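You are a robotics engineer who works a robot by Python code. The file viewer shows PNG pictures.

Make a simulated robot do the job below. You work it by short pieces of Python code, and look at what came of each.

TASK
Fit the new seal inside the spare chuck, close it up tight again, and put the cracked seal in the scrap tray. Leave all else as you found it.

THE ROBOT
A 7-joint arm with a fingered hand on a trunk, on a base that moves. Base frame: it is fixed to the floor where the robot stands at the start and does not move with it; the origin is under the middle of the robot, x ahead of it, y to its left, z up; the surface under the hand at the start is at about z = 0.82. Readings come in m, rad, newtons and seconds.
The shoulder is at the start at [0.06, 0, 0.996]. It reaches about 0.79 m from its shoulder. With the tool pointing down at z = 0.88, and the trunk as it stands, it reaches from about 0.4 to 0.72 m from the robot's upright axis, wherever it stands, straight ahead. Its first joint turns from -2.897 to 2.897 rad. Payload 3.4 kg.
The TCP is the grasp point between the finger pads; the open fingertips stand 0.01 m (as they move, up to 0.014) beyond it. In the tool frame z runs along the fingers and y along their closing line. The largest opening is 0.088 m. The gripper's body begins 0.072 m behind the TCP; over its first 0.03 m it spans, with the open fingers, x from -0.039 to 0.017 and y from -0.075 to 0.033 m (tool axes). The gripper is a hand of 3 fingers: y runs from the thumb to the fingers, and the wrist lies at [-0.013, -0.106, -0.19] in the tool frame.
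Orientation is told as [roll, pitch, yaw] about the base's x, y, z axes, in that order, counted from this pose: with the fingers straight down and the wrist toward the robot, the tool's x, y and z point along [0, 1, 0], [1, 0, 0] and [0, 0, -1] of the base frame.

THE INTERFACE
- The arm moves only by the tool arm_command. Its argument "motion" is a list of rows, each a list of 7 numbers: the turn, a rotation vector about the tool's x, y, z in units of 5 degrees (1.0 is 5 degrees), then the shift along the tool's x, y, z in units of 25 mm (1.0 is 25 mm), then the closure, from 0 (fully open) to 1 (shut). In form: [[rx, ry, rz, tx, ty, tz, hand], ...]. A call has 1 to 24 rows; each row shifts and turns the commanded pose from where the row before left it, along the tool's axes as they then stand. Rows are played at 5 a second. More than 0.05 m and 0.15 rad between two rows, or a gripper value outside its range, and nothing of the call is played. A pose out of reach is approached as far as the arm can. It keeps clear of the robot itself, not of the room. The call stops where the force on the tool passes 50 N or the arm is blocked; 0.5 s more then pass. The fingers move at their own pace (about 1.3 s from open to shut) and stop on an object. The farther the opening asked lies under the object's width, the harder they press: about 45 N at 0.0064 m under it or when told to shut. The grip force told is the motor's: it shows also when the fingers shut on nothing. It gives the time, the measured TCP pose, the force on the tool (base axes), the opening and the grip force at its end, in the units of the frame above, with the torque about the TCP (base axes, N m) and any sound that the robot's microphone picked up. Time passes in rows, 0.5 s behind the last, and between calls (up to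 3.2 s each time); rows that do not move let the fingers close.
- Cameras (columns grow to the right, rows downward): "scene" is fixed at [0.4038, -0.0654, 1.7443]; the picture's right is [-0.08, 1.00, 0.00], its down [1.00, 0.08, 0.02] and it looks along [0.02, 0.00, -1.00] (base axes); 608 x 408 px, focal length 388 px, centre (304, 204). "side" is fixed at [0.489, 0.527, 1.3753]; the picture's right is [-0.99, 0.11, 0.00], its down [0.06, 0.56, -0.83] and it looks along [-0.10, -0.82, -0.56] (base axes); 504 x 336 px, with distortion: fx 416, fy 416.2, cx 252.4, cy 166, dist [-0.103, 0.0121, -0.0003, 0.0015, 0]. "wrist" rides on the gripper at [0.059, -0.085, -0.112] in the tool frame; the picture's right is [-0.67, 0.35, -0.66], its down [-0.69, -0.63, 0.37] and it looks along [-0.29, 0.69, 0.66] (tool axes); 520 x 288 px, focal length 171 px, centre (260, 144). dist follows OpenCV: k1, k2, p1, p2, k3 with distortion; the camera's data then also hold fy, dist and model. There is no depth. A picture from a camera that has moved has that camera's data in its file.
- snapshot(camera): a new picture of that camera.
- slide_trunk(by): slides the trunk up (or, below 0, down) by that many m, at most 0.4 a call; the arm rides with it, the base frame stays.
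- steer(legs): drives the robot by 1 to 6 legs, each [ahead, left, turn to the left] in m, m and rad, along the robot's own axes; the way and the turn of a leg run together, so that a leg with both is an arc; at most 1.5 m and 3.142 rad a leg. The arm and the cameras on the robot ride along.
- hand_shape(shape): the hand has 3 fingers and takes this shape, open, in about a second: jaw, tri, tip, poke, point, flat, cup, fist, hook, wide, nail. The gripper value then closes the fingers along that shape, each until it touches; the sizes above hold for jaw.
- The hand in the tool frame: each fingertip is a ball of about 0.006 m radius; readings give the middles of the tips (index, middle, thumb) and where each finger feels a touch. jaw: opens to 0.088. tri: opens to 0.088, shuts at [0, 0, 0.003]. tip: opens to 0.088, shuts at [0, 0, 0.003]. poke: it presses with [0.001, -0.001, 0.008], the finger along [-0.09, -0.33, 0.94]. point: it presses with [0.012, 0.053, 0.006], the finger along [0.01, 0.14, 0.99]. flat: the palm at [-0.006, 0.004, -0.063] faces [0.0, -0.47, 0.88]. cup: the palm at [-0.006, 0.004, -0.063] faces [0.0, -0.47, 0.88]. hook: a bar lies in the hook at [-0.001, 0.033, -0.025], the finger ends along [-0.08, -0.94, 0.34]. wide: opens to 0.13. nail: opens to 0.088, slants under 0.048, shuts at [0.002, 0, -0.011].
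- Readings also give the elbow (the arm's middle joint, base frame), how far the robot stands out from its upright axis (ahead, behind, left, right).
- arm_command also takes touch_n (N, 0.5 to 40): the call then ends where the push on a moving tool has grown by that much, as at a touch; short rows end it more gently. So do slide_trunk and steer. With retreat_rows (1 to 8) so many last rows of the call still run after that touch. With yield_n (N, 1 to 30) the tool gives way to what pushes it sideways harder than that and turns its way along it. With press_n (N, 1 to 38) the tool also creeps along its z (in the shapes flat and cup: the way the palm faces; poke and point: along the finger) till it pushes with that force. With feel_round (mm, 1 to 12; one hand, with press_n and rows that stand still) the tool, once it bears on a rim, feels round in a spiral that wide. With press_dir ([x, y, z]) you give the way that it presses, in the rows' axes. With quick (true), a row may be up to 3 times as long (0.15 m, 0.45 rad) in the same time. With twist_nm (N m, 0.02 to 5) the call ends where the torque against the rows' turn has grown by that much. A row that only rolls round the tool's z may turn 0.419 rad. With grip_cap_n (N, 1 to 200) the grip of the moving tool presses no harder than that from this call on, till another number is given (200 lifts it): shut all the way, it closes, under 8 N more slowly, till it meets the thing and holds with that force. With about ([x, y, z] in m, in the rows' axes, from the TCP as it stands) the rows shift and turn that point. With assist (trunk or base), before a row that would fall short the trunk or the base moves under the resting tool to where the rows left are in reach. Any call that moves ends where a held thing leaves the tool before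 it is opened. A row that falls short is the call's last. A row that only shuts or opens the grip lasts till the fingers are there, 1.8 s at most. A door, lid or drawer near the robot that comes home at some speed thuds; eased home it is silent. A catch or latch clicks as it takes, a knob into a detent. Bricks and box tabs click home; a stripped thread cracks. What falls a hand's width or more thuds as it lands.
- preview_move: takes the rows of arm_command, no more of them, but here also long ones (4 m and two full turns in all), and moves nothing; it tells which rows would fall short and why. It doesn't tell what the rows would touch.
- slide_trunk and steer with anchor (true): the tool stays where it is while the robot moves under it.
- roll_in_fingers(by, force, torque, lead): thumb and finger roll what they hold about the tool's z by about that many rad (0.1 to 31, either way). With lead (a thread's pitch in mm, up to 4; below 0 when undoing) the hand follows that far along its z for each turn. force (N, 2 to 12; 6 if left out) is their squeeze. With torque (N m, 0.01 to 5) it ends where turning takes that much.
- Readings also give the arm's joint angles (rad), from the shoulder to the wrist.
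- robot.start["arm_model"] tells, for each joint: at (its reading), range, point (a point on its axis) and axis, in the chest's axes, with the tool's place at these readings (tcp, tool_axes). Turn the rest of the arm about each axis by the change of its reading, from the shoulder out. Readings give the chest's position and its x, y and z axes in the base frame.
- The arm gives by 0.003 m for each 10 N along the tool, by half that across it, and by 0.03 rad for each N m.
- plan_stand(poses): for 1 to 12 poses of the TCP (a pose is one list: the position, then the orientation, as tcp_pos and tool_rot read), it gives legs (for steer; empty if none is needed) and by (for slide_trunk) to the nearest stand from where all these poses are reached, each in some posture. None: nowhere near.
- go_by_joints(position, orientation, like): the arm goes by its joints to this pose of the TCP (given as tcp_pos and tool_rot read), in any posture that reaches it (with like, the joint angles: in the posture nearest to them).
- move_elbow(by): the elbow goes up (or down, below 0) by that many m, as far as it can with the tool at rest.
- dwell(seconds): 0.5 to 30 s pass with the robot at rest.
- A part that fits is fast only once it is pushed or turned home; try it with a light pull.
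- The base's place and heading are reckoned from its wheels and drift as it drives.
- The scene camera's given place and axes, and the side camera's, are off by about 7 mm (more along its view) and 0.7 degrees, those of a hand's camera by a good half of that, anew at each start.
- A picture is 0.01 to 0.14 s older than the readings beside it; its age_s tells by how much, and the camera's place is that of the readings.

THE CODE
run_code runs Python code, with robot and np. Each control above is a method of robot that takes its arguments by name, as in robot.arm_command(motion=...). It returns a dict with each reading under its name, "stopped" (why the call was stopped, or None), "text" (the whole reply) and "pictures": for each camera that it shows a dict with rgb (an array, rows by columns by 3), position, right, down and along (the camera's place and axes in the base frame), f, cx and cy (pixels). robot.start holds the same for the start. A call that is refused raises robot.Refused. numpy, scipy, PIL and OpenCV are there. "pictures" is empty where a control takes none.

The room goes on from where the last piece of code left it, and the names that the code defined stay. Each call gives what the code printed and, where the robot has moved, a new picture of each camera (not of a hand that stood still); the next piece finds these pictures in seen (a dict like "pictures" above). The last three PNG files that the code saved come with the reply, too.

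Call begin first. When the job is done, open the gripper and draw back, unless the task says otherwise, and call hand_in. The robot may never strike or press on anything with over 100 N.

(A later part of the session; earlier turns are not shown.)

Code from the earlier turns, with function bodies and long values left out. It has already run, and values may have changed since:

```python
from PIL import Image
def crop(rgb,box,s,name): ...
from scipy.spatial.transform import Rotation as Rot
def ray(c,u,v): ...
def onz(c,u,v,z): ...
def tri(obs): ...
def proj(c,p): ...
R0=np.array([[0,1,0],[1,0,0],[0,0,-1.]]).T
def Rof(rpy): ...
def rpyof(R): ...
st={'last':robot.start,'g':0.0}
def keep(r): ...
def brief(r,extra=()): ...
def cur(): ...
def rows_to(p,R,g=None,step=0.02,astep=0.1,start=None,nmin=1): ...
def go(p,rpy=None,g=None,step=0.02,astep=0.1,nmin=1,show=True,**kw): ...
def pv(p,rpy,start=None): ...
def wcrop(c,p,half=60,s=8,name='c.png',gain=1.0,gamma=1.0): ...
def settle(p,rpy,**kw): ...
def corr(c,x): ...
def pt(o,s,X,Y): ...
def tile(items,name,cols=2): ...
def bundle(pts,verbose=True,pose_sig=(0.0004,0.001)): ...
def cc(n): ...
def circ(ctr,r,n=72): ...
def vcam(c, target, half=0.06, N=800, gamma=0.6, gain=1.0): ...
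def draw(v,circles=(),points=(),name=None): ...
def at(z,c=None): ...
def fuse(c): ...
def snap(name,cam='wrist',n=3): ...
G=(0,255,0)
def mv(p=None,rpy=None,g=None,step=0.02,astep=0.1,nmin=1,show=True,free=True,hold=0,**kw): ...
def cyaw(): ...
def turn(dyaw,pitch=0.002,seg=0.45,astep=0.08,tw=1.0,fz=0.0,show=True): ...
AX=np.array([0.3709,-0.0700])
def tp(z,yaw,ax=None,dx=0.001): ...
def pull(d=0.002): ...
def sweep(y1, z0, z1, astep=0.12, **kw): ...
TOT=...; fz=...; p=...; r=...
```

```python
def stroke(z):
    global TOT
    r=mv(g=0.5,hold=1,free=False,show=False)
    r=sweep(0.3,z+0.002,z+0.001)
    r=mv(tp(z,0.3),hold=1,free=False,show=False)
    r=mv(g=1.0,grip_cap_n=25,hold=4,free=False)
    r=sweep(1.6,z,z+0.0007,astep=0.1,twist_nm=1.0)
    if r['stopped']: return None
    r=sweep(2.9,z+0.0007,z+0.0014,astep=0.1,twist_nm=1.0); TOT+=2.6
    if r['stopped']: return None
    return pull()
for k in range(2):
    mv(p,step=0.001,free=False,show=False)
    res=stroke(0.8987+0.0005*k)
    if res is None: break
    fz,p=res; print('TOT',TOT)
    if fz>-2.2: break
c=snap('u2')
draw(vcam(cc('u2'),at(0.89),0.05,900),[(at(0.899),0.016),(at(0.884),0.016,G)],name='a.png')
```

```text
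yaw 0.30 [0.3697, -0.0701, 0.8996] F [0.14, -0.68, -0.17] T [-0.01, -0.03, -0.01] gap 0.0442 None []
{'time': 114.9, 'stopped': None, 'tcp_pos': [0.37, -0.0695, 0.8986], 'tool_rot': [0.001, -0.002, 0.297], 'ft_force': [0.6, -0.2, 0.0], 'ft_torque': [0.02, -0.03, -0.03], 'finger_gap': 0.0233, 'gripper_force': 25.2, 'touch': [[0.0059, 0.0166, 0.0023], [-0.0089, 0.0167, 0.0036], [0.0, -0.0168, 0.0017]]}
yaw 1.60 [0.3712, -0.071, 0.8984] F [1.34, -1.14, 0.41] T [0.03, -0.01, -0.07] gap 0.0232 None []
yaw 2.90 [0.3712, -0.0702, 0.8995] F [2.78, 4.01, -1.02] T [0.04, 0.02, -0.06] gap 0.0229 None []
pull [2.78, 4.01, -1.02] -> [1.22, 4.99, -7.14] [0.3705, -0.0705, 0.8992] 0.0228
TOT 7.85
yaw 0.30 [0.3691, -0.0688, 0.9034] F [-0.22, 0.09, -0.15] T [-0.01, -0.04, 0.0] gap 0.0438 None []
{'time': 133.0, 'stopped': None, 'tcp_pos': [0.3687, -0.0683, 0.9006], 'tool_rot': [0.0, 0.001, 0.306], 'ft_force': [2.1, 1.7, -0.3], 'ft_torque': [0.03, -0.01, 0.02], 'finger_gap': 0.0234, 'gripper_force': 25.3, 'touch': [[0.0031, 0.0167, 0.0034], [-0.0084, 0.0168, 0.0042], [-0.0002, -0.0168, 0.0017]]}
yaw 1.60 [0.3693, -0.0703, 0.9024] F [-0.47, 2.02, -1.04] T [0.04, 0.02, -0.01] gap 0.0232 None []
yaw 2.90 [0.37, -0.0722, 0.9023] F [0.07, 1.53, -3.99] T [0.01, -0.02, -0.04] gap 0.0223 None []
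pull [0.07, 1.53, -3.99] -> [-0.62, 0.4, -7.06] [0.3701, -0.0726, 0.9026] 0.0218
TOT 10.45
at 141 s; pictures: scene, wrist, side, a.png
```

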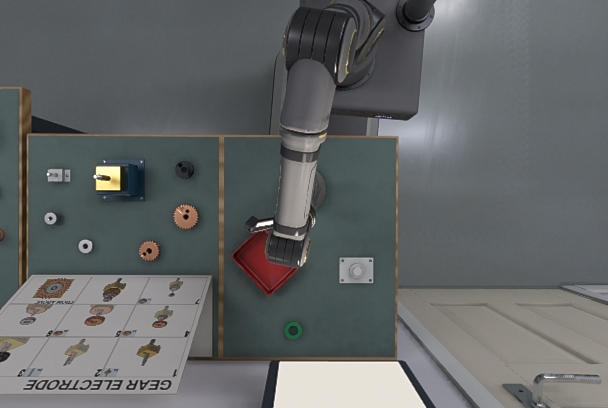

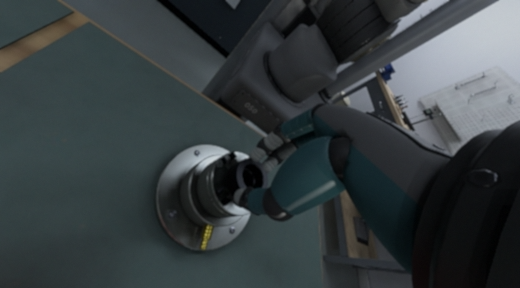

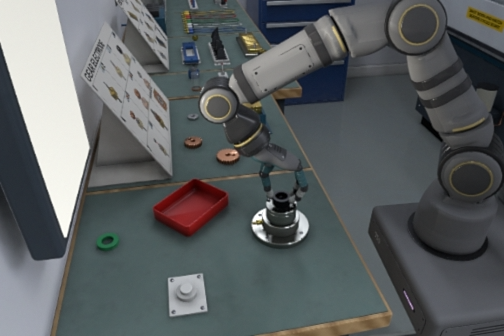

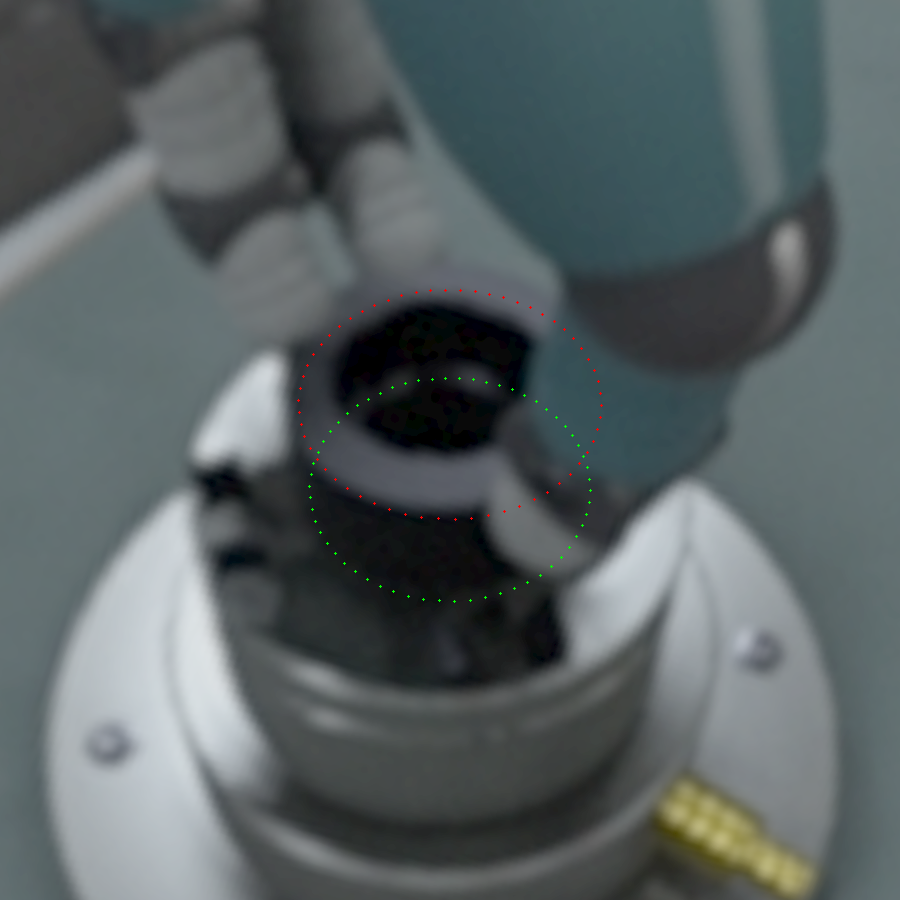

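```python
def rebase(n=3,d=0.001):
    # average a few independent readings in free air to renew the estimate of the commanded pose
    es=[];ers=[]
    p,R=st['cmd']
    for i in range(n):
        q=p+[0,0,d*((n-1-i)%2)]
        r=mv(q,hold=1,free=False,show=False); pm,Rm=cur(); es.append(pm-q); ers.append(Rot.from_matrix(Rm@R.T).as_rotvec())
    e=np.mean(es,0); er=np.mean(ers,0); print('rebase',e,er)
    st['cmd']=(st['cmd'][0]+e,Rot.from_rotvec(er).as_matrix()@R); st['n']=4
def stroke(z,lead=0.0008):
    global TOT
    r=mv(g=0.5,hold=1,free=False,show=False)
    r=sweep(0.3,z+0.002,z+0.002)
    rebase(3)
    r=mv(tp(z,0.3),[0,0,0.3],hold=1,free=False,show=False)
    r=mv(g=1.0,grip_cap_n=25,hold=4,free=False)
    r=sweep(2.9,z,z+lead,astep=0.12,twist_nm=1.0); TOT+=st['yaw']-0.3
    if r['stopped']: return None
    return pull()
for k in range(2):
    mv(p-[0,0,0.001],step=0.001,free=False,show=False)
    res=stroke(0.8987+0.0005*k)
    if res is None: break
    fz,p=res; print('TOT',TOT)
    if fz>-2.2: break
c=snap('u3')
draw(vcam(cc('u3'),at(0.89),0.05,900),[(at(0.899),0.016),(at(0.884),0.016,G)],name='a.png')
```

```text
yaw 0.30 [0.3695, -0.0711, 0.9048] F [0.18, -0.21, -0.03] T [-0.01, 0.01, -0.03] gap 0.0439 None []
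rebase [-0.0013 -0.0013  0.004 ] [0.     0.0021 0.0033]
{'time': 152.4, 'stopped': None, 'tcp_pos': [0.371, -0.0676, 0.8978], 'tool_rot': [0.0, 0.002, 0.302], 'ft_force': [0.3, 1.8, 0.2], 'ft_torque': [0.0, -0.03, -0.04], 'finger_gap': 0.0253, 'gripper_force': 17.0, 'touch': [[0.0038, 0.0171, 0.0024], [-0.0075, 0.0169, 0.0023], [-0.0008, -0.0169, 0.0022]]}
yaw 2.90 [0.372, -0.0709, 0.8984] F [-1.29, -3.23, 0.88] T [0.01, -0.02, -0.03] gap 0.0238 None []
pull [-1.29, -3.23, 0.88] -> [-0.86, -2.58, -4.05] [0.3719, -0.0709, 0.8989] 0.0237
TOT 13.049999999999999
yaw 0.29 [0.372, -0.0682, 0.9] F [0.36, 0.06, 0.08] T [0.02, -0.02, 0.0] gap 0.0442 None []
rebase [ 0.0009  0.0007 -0.0016] [-0.0001 -0.0063 -0.002 ]
{'time': 170.7, 'stopped': None, 'tcp_pos': [0.3703, -0.0692, 0.8997], 'tool_rot': [0.0, 0.002, 0.299], 'ft_force': [0.8, 0.3, -1.3], 'ft_torque': [0.03, 0.0, 0.01], 'finger_gap': 0.025, 'gripper_force': 25.0, 'touch': [[0.0046, 0.0182, 0.0028], [-0.0086, 0.0176, 0.0031], [-0.0008, -0.0155, 0.0021]]}
yaw 2.90 [0.3709, -0.0716, 0.8976] F [1.66, -1.19, 1.29] T [0.02, -0.04, -0.03] gap 0.0233 None []
pull [1.66, -1.19, 1.29] -> [0.87, -0.93, -4.11] [0.3708, -0.0716, 0.8981] 0.0236
TOT 15.649999999999999
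at 177 s; pictures: scene, wrist, side, a.png
```

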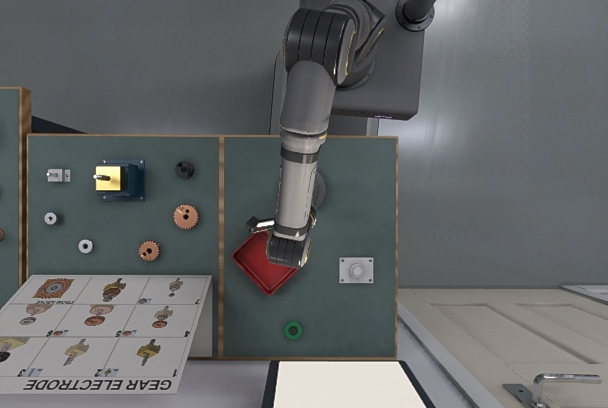

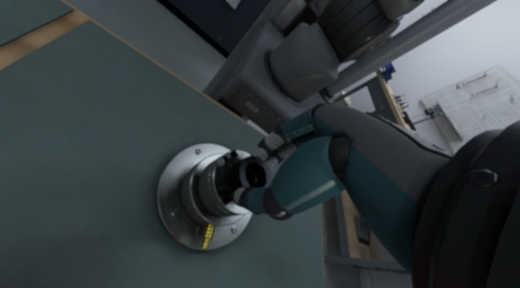

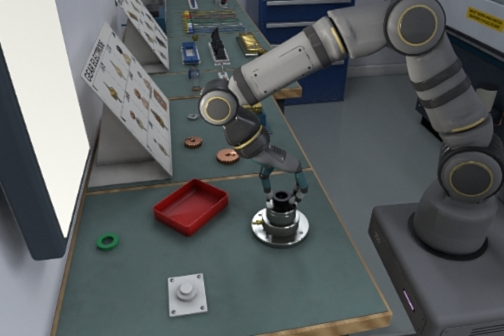

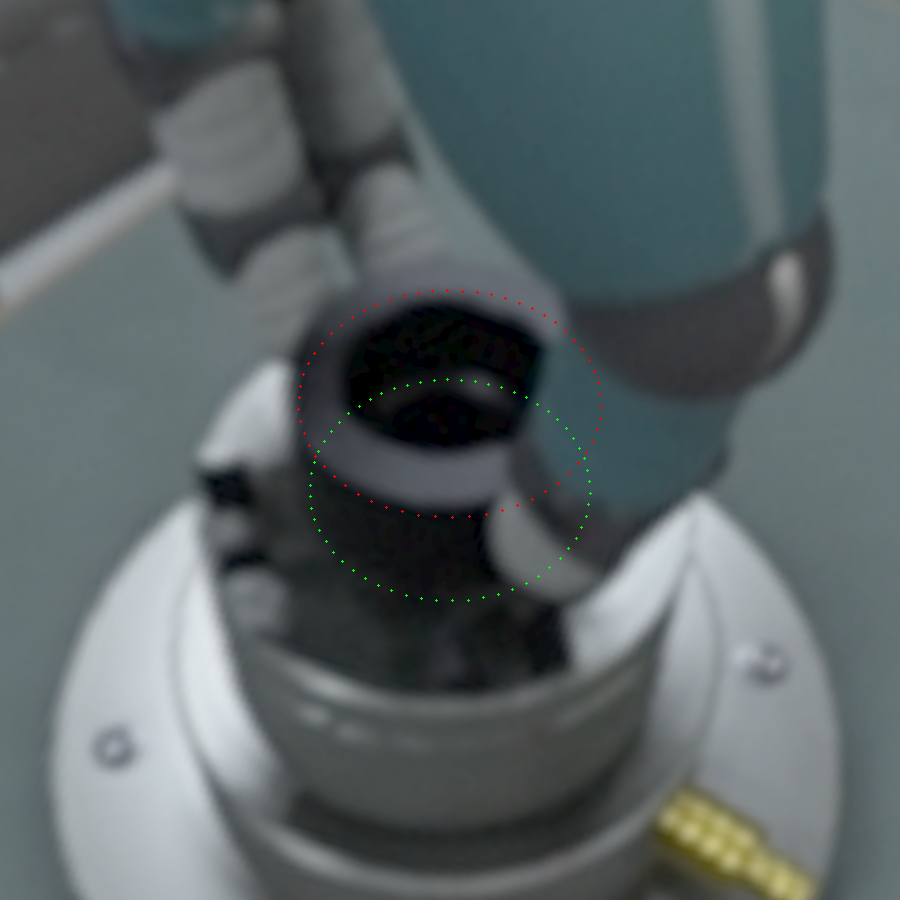

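```python
for k in range(3):
    mv(p,step=0.001,free=False,show=False)
    res=stroke(0.8992+0.0003*k,0.0008)
    if res is None: break
    fz,p=res; print('TOT',TOT)
    if fz>-2.0: break
c=snap('u4')
draw(vcam(cc('u4'),at(0.89),0.05,900),[(at(0.899),0.016),(at(0.884),0.016,G)],name='a.png')
```

```text
yaw 0.30 [0.3698, -0.0698, 0.9007] F [0.16, -0.28, 0.08] T [-0.01, 0.01, -0.04] gap 0.0442 None []
rebase [-0.0006 -0.0002 -0.0007] [0.0036 0.0029 0.0023]
{'time': 188.3, 'stopped': None, 'tcp_pos': [0.3715, -0.0703, 0.8983], 'tool_rot': [-0.004, 0.003, 0.3], 'ft_force': [0.8, -1.0, -0.7], 'ft_torque': [-0.01, -0.03, -0.04], 'finger_gap': 0.0233, 'gripper_force': 24.5, 'touch': [[0.0059, 0.0167, 0.0029], [-0.0076, 0.0165, 0.0036], [-0.0002, -0.0168, 0.0016]]}
yaw 2.90 [0.3709, -0.0708, 0.8989] F [0.51, 1.92, 0.68] T [-0.03, -0.01, -0.04] gap 0.0225 None []
pull [0.51, 1.92, 0.68] -> [0.11, -0.42, -4.26] [0.3708, -0.0708, 0.8994] 0.0225
TOT 18.25
yaw 0.30 [0.3704, -0.0699, 0.9001] F [-0.02, -0.54, -0.02] T [0.01, -0.01, -0.03] gap 0.0438 None []
rebase [ 0.0001 -0.0011 -0.0009] [-0.0013  0.0031 -0.004 ]
{'time': 205.6, 'stopped': None, 'tcp_pos': [0.3693, -0.0665, 0.9013], 'tool_rot': [-0.003, -0.006, 0.307], 'ft_force': [0.6, 2.7, 1.0], 'ft_torque': [0.01, -0.04, 0.02], 'finger_gap': 0.0242, 'gripper_force': 25.0, 'touch': [[0.0029, 0.0168, 0.0026], [-0.0093, 0.0175, 0.0026], [0.0004, -0.0175, 0.0023]]}
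yaw 2.90 [0.3708, -0.0728, 0.8998] F [-0.44, -7.81, 0.53] T [-0.02, 0.0, -0.03] gap 0.0227 None []
pull [-0.44, -7.81, 0.53] -> [-1.18, -6.76, -1.14] [0.371, -0.0725, 0.9003] 0.0226
TOT 20.85
at 212 s; pictures: scene, wrist, side, a.png
```

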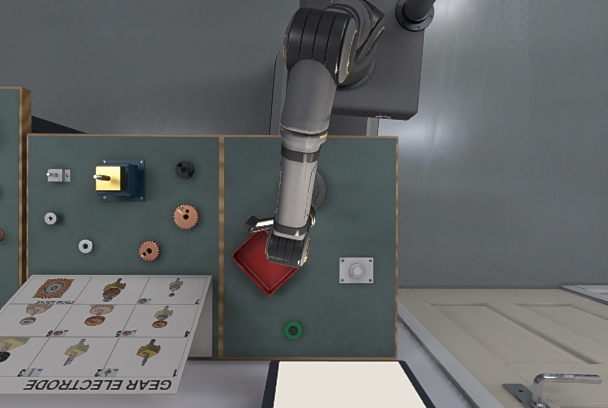

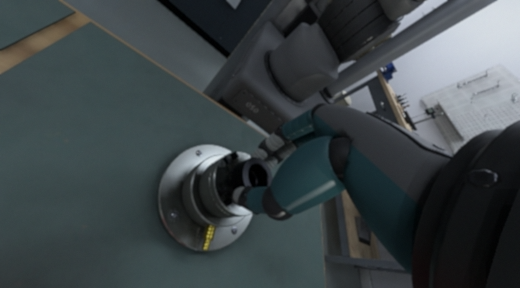

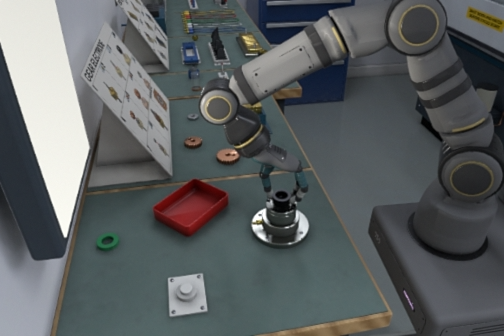

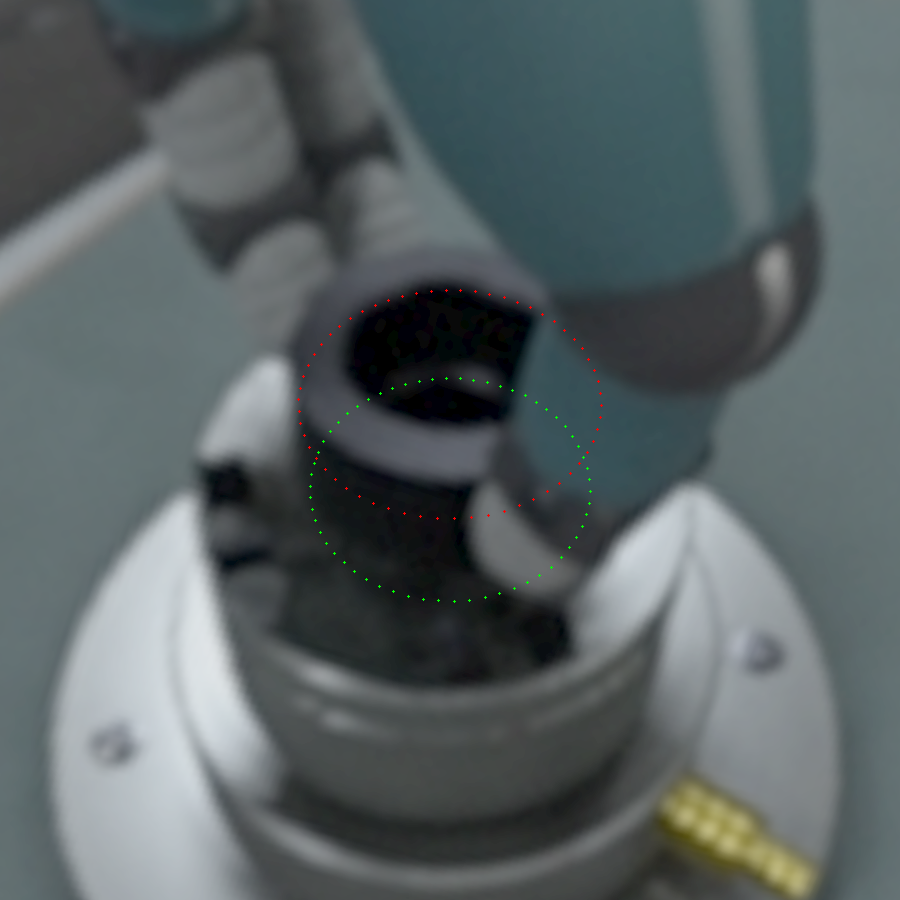

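```python
r=mv(st['cmd'][0]+[-0.0002,-0.0012,0],hold=3,free=False); print(r.get('mean force'))
fz,p=pull(0.0015)
if fz>-2.5: fz,p=pull(0.002)
c=snap('u5')
draw(vcam(cc('u5'),at(0.89),0.05,900),[(at(0.899),0.016),(at(0.884),0.016,G)],name='a.png')
```

```text
{'time': 212.8, 'stopped': None, 'tcp_pos': [0.3706, -0.0731, 0.9011], 'tool_rot': [0.004, 0.004, 2.899], 'ft_force': [0.0, -1.8, -1.4], 'ft_torque': [0.02, -0.01, -0.04], 'finger_gap': 0.0216, 'gripper_force': 24.9, 'touch': [[0.0058, 0.0151, 0.0031], [-0.0085, 0.0169, 0.0036], [-0.0023, -0.0173, 0.0018]]}
[0.07, -2.93, -0.85]
pull [0.07, -2.93, -0.85] -> [0.22, -0.23, -0.72] [0.3695, -0.0697, 0.9023] 0.0223
pull [0.22, -0.23, -0.72] -> [-0.08, -0.12, -0.93] [0.3708, -0.0713, 0.9048] 0.022
at 216 s; pictures: scene, wrist, side, a.png
```

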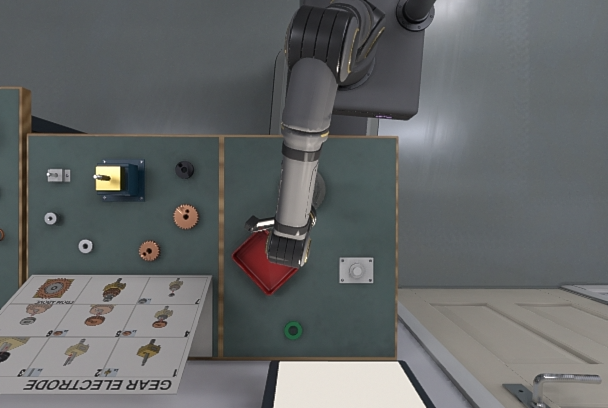

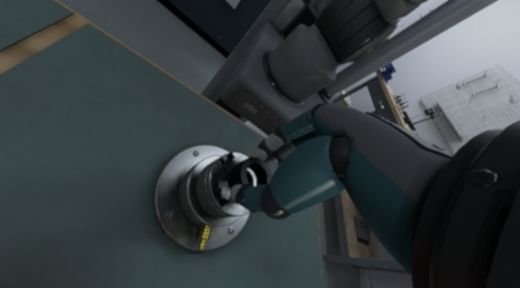

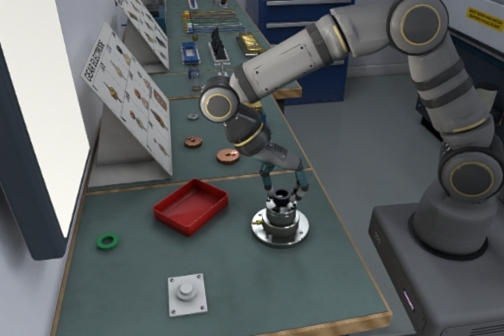

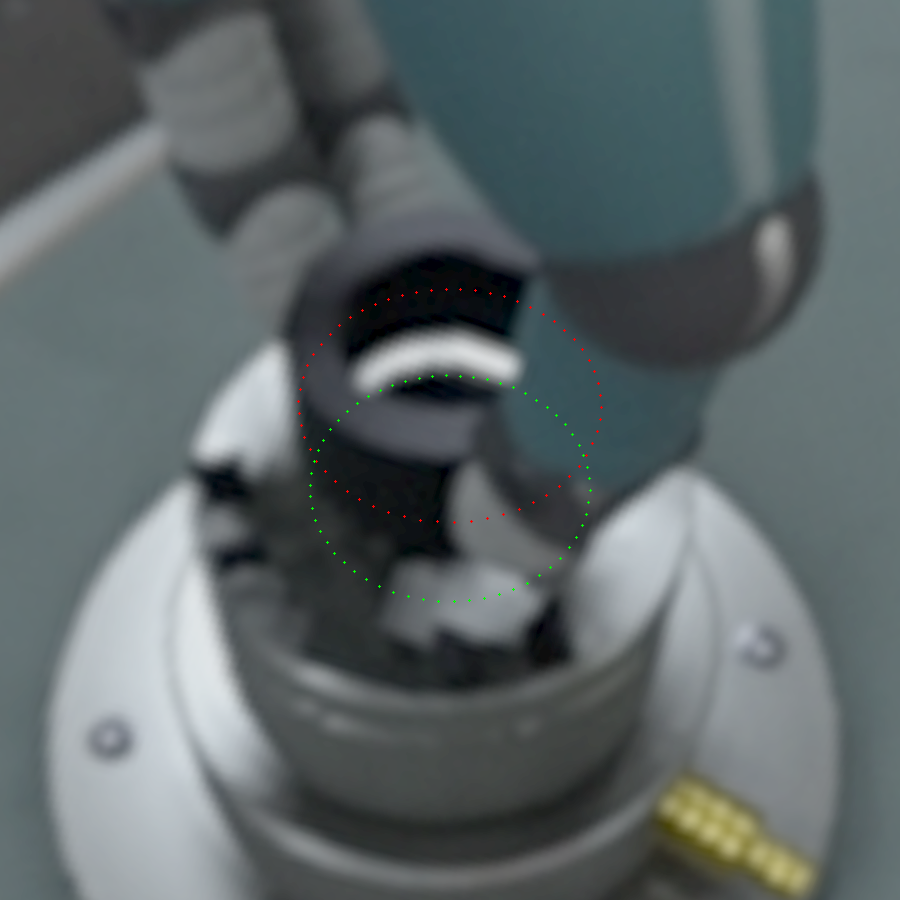

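```python
r=mv(st['cmd'][0]+[0,0,0.012],step=0.002,free=False)
r=mv(st['cmd'][0]+[0,0,0.02],step=0.005,hold=1)
c=snap('n1')
r=mv([0.42,-0.02,0.94],[0,0,1.6],show=False)
r=mv([0.43,0.0,0.94],[0,0,0.8],hold=2)
c=snap('n2')
ims=[draw(vcam(cc(n),at(0.89),0.05,700),[]) for n in('n1','n2')]
Image.fromarray(np.hstack(ims)).save('a.png')
c=snap('d2','side',n=4); Image.fromarray(vcam(c,at(0.89)+np.array([0.03,0,0]),0.09,900,gamma=0.7)['rgb']).save('b.png')
```

```text
{'time': 217.3, 'stopped': None, 'tcp_pos': [0.3706, -0.0718, 0.9171], 'tool_rot': [0.002, 0.002, 2.897], 'ft_force': [0.1, -0.4, -0.5], 'ft_torque': [0.01, -0.02, -0.02], 'finger_gap': 0.0219, 'gripper_force': 25.0, 'touch': [[0.003, 0.016, 0.0029], [-0.0095, 0.0163, 0.0042], [0.0008, -0.0168, 0.0017]]}
{'time': 218.7, 'stopped': None, 'tcp_pos': [0.368, -0.0725, 0.9355], 'tool_rot': [0.002, 0.004, 2.897], 'ft_force': [0.0, -0.5, -1.4], 'ft_torque': [0.02, 0.0, 0.01], 'finger_gap': 0.0224, 'gripper_force': 25.3, 'touch': [[0.0024, 0.0148, 0.0031], [-0.0091, 0.0171, 0.004], [-0.0049, -0.0168, 0.0023]]}
{'time': 224.0, 'stopped': None, 'tcp_pos': [0.4309, 0.0008, 0.9394], 'tool_rot': [0.0, 0.001, 0.799], 'ft_force': [0.1, 0.3, -0.7], 'ft_torque': [-0.01, 0.03, 0.03], 'finger_gap': 0.0221, 'gripper_force': 25.3, 'touch': [[0.0029, 0.0149, 0.0032], [-0.0097, 0.0159, 0.0044], [-0.0016, -0.0179, 0.002]]}
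at 224 s; pictures: scene, wrist, side, a.png, b.png
```

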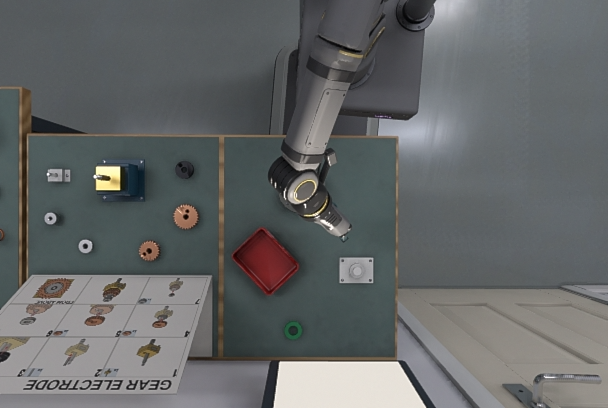

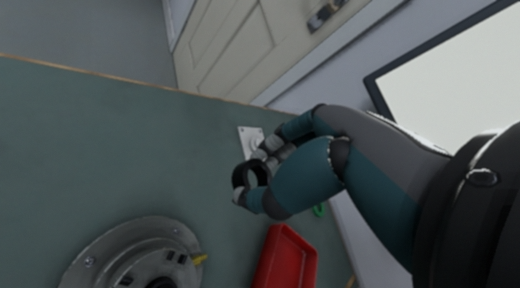

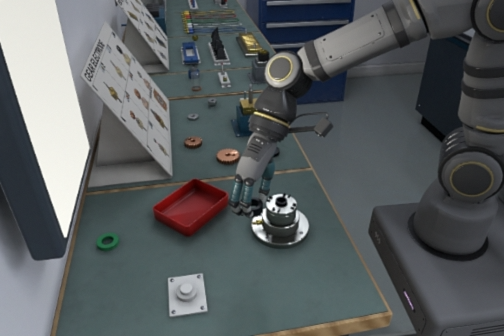

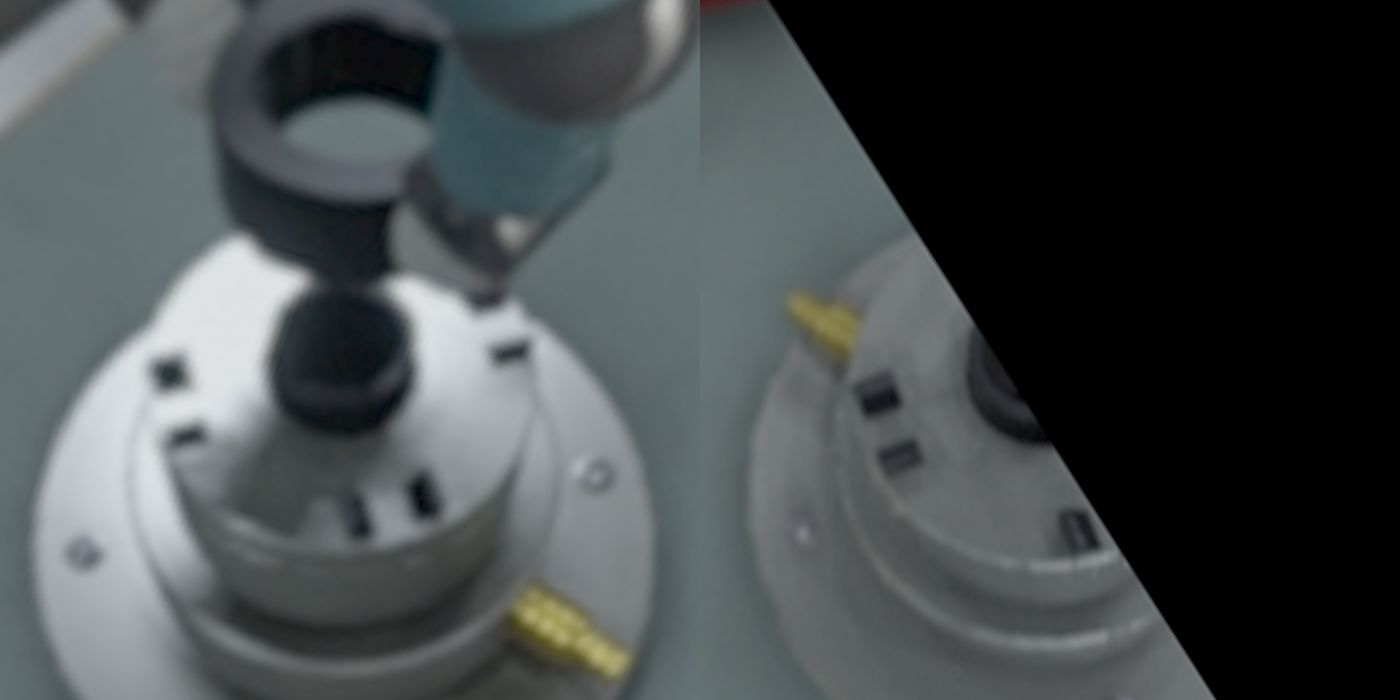

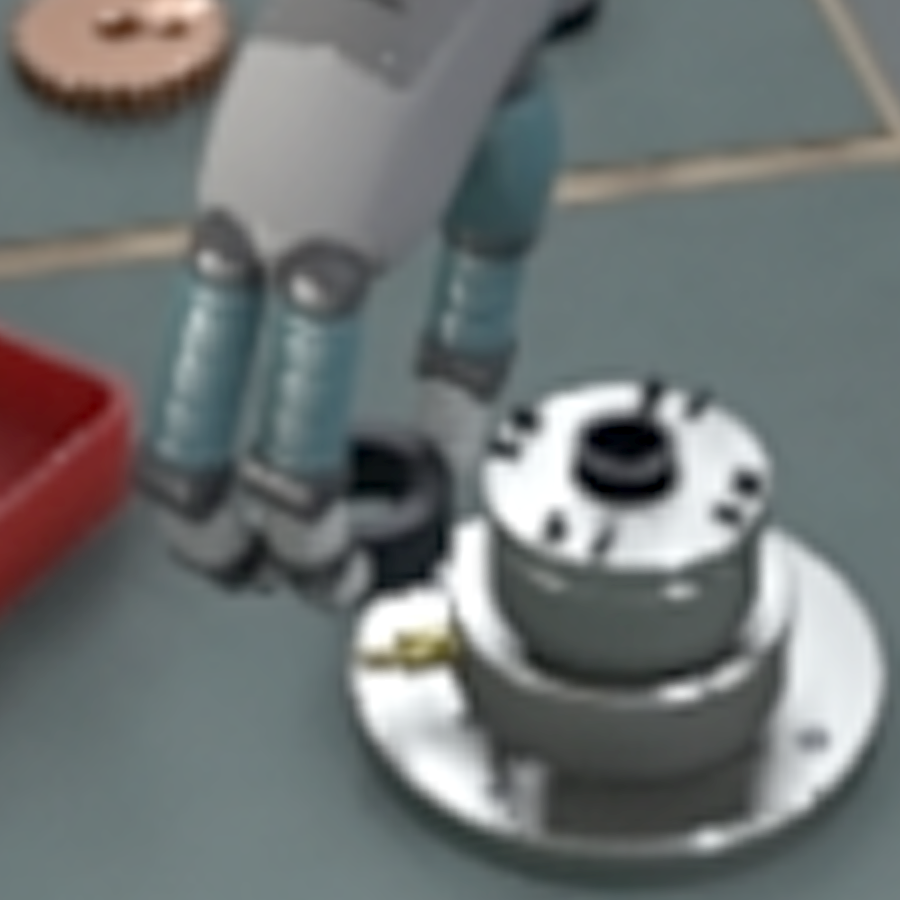

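```python
def inhand(n,circs_tool,name=None,half=0.035,N=700,tgt=(0,0,0.003)):
    c=cc(n); p,R=c['tcp']
    # camera expressed in a tool-fixed upright frame (tool at origin, yaw 0)
    T=R0@R.T; d=dict(c); d['position']=T@(c['position']-p)
    for k in('right','down','along'): d[k]=T@c[k]
    v=vcam(d,R0@np.array(tgt),half,N)
    return draw(v,[(R0@np.array(ct),r,*col) for ct,r,*col in circs_tool],name=name),v
ims=[inhand(n,[((0,0,-0.004),0.0165),((0,0,0.011),0.0165,G)],N=600)[0] for n in('u4','u5','n1','n2')]
Image.fromarray(np.vstack([np.hstack(ims[:2]),np.hstack(ims[2:])])).save('a.png')
```

```text
at 224 s; pictures: a.png
```

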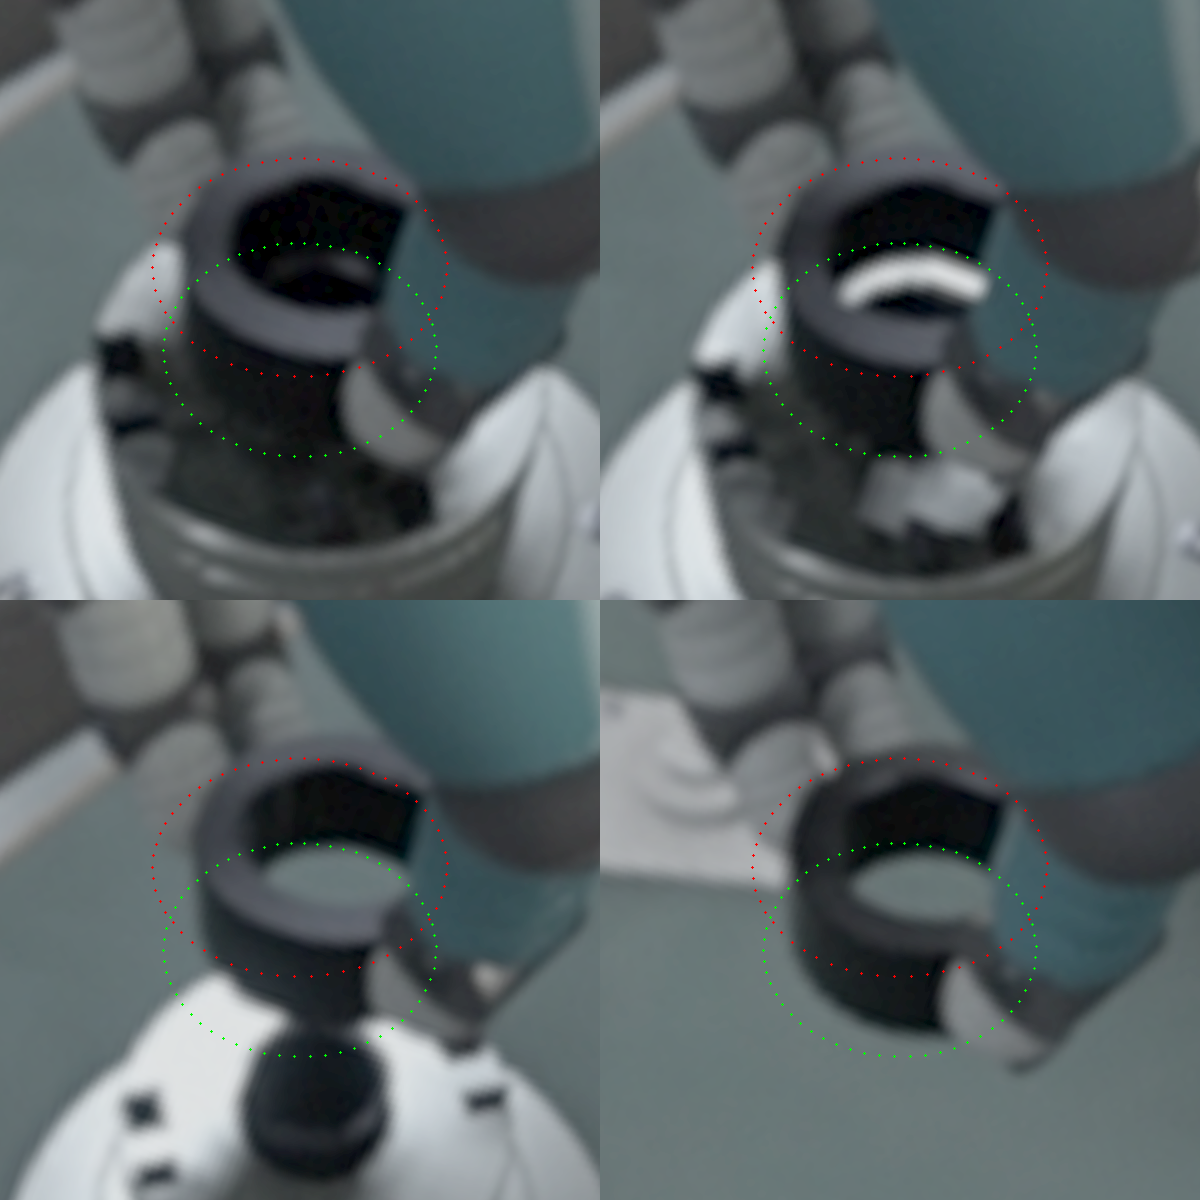

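```python
r=mv([0.43,0.06,0.93],[0,0,0.8],show=False)
r=mv([0.43,0.06,0.845],[0,0,0.8],step=0.012,hold=1)
r=mv([0.43,0.06,0.822],[0,0,0.8],step=0.0015,touch_n=2.5); print(r['text'])
c=snap('n3')
inhand('n3',[((-0.004,0,-0.005),0.0165),((-0.004,0,0.010),0.0165,G)],name='a.png');
```

```text
{'time': 227.4, 'stopped': None, 'tcp_pos': [0.4294, 0.0607, 0.846], 'tool_rot': [-0.002, 0.001, 0.799], 'ft_force': [-0.6, 0.2, -0.9], 'ft_torque': [0.02, -0.05, 0.01], 'finger_gap': 0.0221, 'gripper_force': 25.3, 'touch': [[0.0027, 0.0151, 0.0029], [-0.0104, 0.0163, 0.0038], [-0.0008, -0.0172, 0.002]]}
{'time': 230.1, 'stopped': "stopped in row 11: the force on the tool changed by as much as was asked; the commanded pose now lies on the row's line, as far along as the tool got", 'tcp_pos': [0.4291, 0.0621, 0.8332], 'tool_rot': [-0.002, -0.001, 0.799], 'ft_force': [0.6, 1.1, 0.8], 'ft_torque': [0.05, -0.02, 0.05], 'finger_gap': 0.0223, 'gripper_force': 24.6, 'touch': [[0.0027, 0.0145, 0.0035], [-0.0092, 0.0162, 0.0037], [-0.0009, -0.0166, 0.0024]]}
time: 230.1
tcp_pos: [0.4291, 0.0621, 0.8332]
tool_rot: [-0.002, -0.001, 0.799]
ft_force: [0.6, 1.1, 0.8]
ft_torque: [0.05, -0.02, 0.05]
finger_gap: 0.0223
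gripper_force: 24.6
shape: jaw
fingertips: [[0.0038, 0.0181, 0.0028], [-0.0101, 0.0193, 0.0041], [0.0002, -0.0217, 0.002]]
touch: [[0.0027, 0.0145, 0.0035], [-0.0092, 0.0162, 0.0037], [-0.0009, -0.0166, 0.0024]]
joint angles: [0.44, 0.215, 0.377, 2.271, 1.082, 0.466, -1.829]
elbow: [0.1464, -0.0259, 1.242]
joints allow a turn about the tool's z of: [0.524, -3.142]
trunk travel left (down, up): [-0.47, 0.12]
robot x, y, heading: [-0.0012, -0.0013, -0.001]
stands out: [0.477, 0.245, 0.239, 0.236]
chest position: [-0.0009, 0.0003, 0.9965]
chest axes: [[1.0, 0.0, 0.0003], [0.0, 1.0, -0.0005], [-0.0003, 0.0005, 1.0]]
stopped in row 11: the force on the tool changed by as much as was asked; the commanded pose now lies on the row's line, as far along as the tool got
at 230 s; pictures: scene, wrist, side, a.png
```

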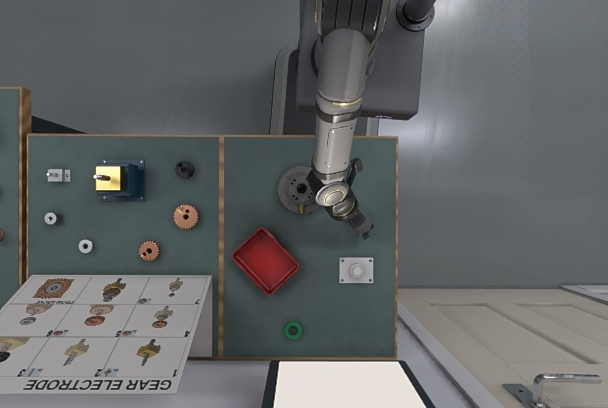

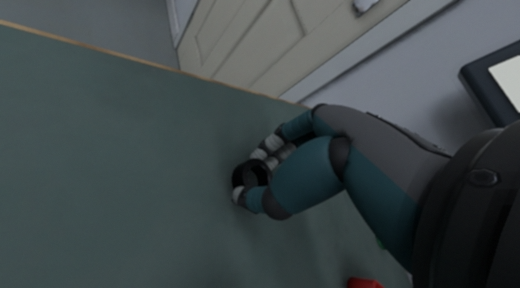

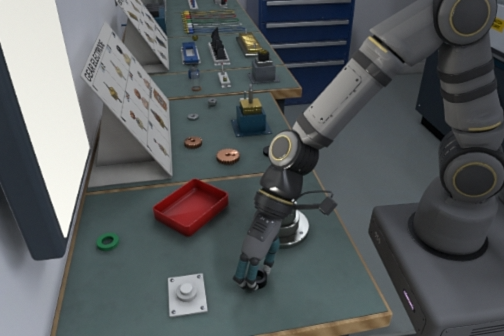

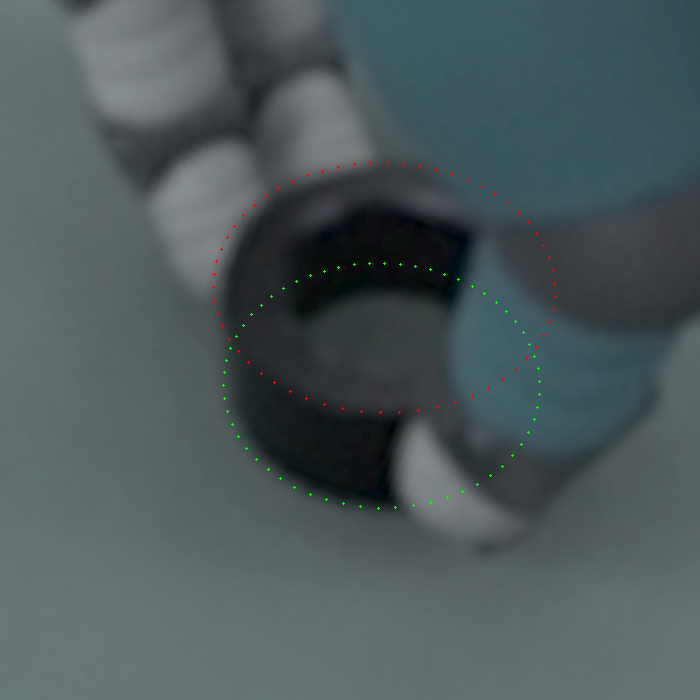

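```python
r=mv(g=0.45,hold=2,free=False)
c=snap('n4')
r=mv(st['cmd'][0]+[0,0,0.03],step=0.008,hold=1)
c=snap('n5')
r=mv([0.43,0.03,0.94],[0,0,0.4],g=0.0,show=False)
r=mv([0.43,-0.11,0.935],[0,0,0.0],hold=2)
c=snap('h1')
r=mv([0.375,-0.07,0.935],[0,0,0.5],hold=2)
c=snap('h2')
NUT=np.array([0.432,0.059,0.835])
ims=[draw(vcam(cc(n),NUT,0.035,600),[(NUT,0.016)]) for n in('n4','n5')]+[draw(vcam(cc(n),at(0.885),0.04,600),[(at(0.884),0.029,G),(at(0.891),0.01)]) for n in('h1','h2')]
Image.fromarray(np.vstack([np.hstack(ims[:2]),np.hstack(ims[2:])])).save('a.png')
```

```text
{'time': 231.8, 'stopped': None, 'tcp_pos': [0.4296, 0.0607, 0.8335], 'tool_rot': [-0.002, 0.001, 0.799], 'ft_force': [0.1, 0.5, 0.1], 'ft_torque': [-0.01, 0.01, -0.01], 'finger_gap': 0.0485, 'gripper_force': 0.1}
{'time': 233.1, 'stopped': None, 'tcp_pos': [0.4291, 0.0608, 0.86], 'tool_rot': [-0.001, 0.001, 0.802], 'ft_force': [0.4, -1.1, 1.0], 'ft_torque': [-0.04, 0.0, -0.01], 'finger_gap': 0.0485, 'gripper_force': 0.0}
{'time': 236.9, 'stopped': None, 'tcp_pos': [0.4302, -0.1118, 0.9362], 'tool_rot': [0.003, -0.002, 0.001], 'ft_force': [0.1, 0.0, 0.5], 'ft_torque': [0.03, 0.01, 0.04], 'finger_gap': 0.0828, 'gripper_force': 0.1}
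{'time': 238.3, 'stopped': None, 'tcp_pos': [0.3757, -0.0699, 0.9361], 'tool_rot': [0.002, -0.004, 0.502], 'ft_force': [-0.4, 0.2, 0.1], 'ft_torque': [0.02, -0.01, -0.02], 'finger_gap': 0.0828, 'gripper_force': 0.1}
at 238 s; pictures: scene, wrist, side, a.png
```

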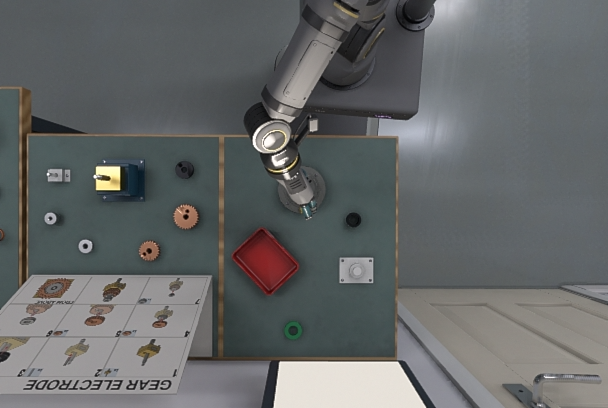

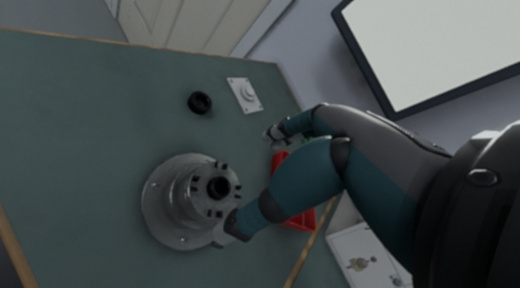

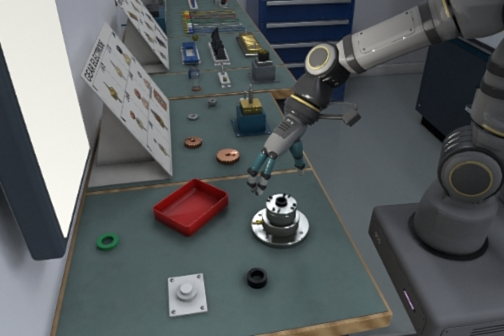

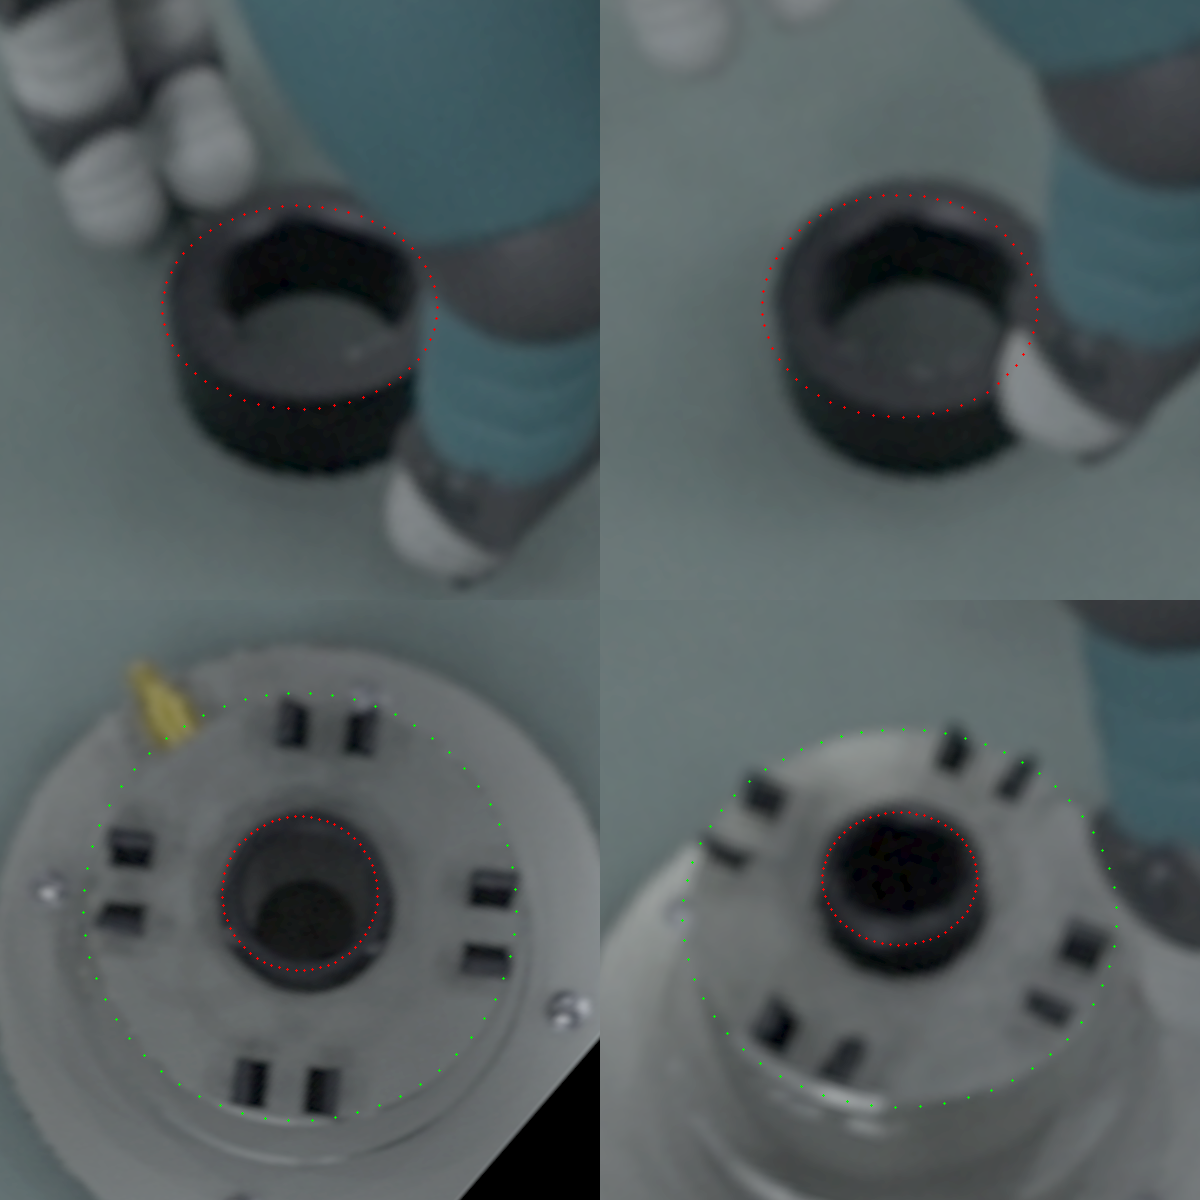

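```python
AX=np.array([0.3712,-0.0696])
YH=0.6
r=mv(tp(0.905,YH,dx=0.002),[0,0,YH],g=0.1,show=False)
rebase(4)
r=mv(tp(0.875,YH,dx=0.002),[0,0,YH],step=0.004,touch_n=4,hold=1)
c=snap('h3')
r=mv(g=1.0,grip_cap_n=20,hold=5,free=False); print(r['text'])
c=snap('h4')
fz,p=pull(0.002)
ims=[draw(vcam(cc(n),at(0.875),0.055,700),[(at(0.884),0.029,G),(at(0.891),0.01)]) for n in('h3','h4')]
Image.fromarray(np.hstack(ims)).save('a.png')
```

```text
rebase [-0.0005  0.0005  0.0006] [ 0.0012 -0.0021 -0.0026]
{'time': 243.4, 'stopped': None, 'tcp_pos': [0.3699, -0.068, 0.8738], 'tool_rot': [0.003, 0.003, 0.605], 'ft_force': [-0.4, 0.0, -0.1], 'ft_torque': [0.0, -0.01, 0.02], 'finger_gap': 0.0807, 'gripper_force': 0.1}
{'time': 245.9, 'stopped': None, 'tcp_pos': [0.369, -0.0694, 0.8735], 'tool_rot': [0.003, 0.003, 0.605], 'ft_force': [-1.9, -1.9, 0.3], 'ft_torque': [0.01, -0.01, 0.01], 'finger_gap': 0.053, 'gripper_force': 20.0, 'touch': [[0.0053, 0.0301, 0.0046], [-0.0093, 0.0298, 0.0027], [0.0004, -0.0271, 0.0023]]}
time: 245.9
tcp_pos: [0.369, -0.0694, 0.8735]
tool_rot: [0.003, 0.003, 0.605]
ft_force: [-1.9, -1.9, 0.3]
mean force: [-0.97, -1.12, 0.14]
ft_torque: [0.01, -0.01, 0.01]
finger_gap: 0.053
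gripper_force: 20.0
shape: jaw
fingertips: [[0.0049, 0.034, 0.0053], [-0.0097, 0.0325, 0.003], [-0.0004, -0.0306, 0.0028]]
touch: [[0.0053, 0.0301, 0.0046], [-0.0093, 0.0298, 0.0027], [0.0004, -0.0271, 0.0023]]
joint angles: [0.534, -0.035, -0.01, 2.384, 0.937, 0.747, -1.848]
elbow: [0.0797, -0.0136, 1.2589]
joints allow a turn about the tool's z of: [0.524, -3.142]
trunk travel left (down, up): [-0.47, 0.12]
robot x, y, heading: [-0.0012, -0.0013, -0.001]
stands out: [0.427, 0.245, 0.239, 0.237]
chest position: [-0.0004, -0.0004, 0.9968]
chest axes: [[1.0, 0.0, 0.0008], [0.0, 1.0, 0.0], [-0.0008, 0.0, 1.0]]
pull [-0.97, -1.12, 0.14] -> [-3.69, -1.9, -3.24] [0.3693, -0.0696, 0.874] 0.0528
at 247 s; pictures: scene, wrist, side, a.png
```

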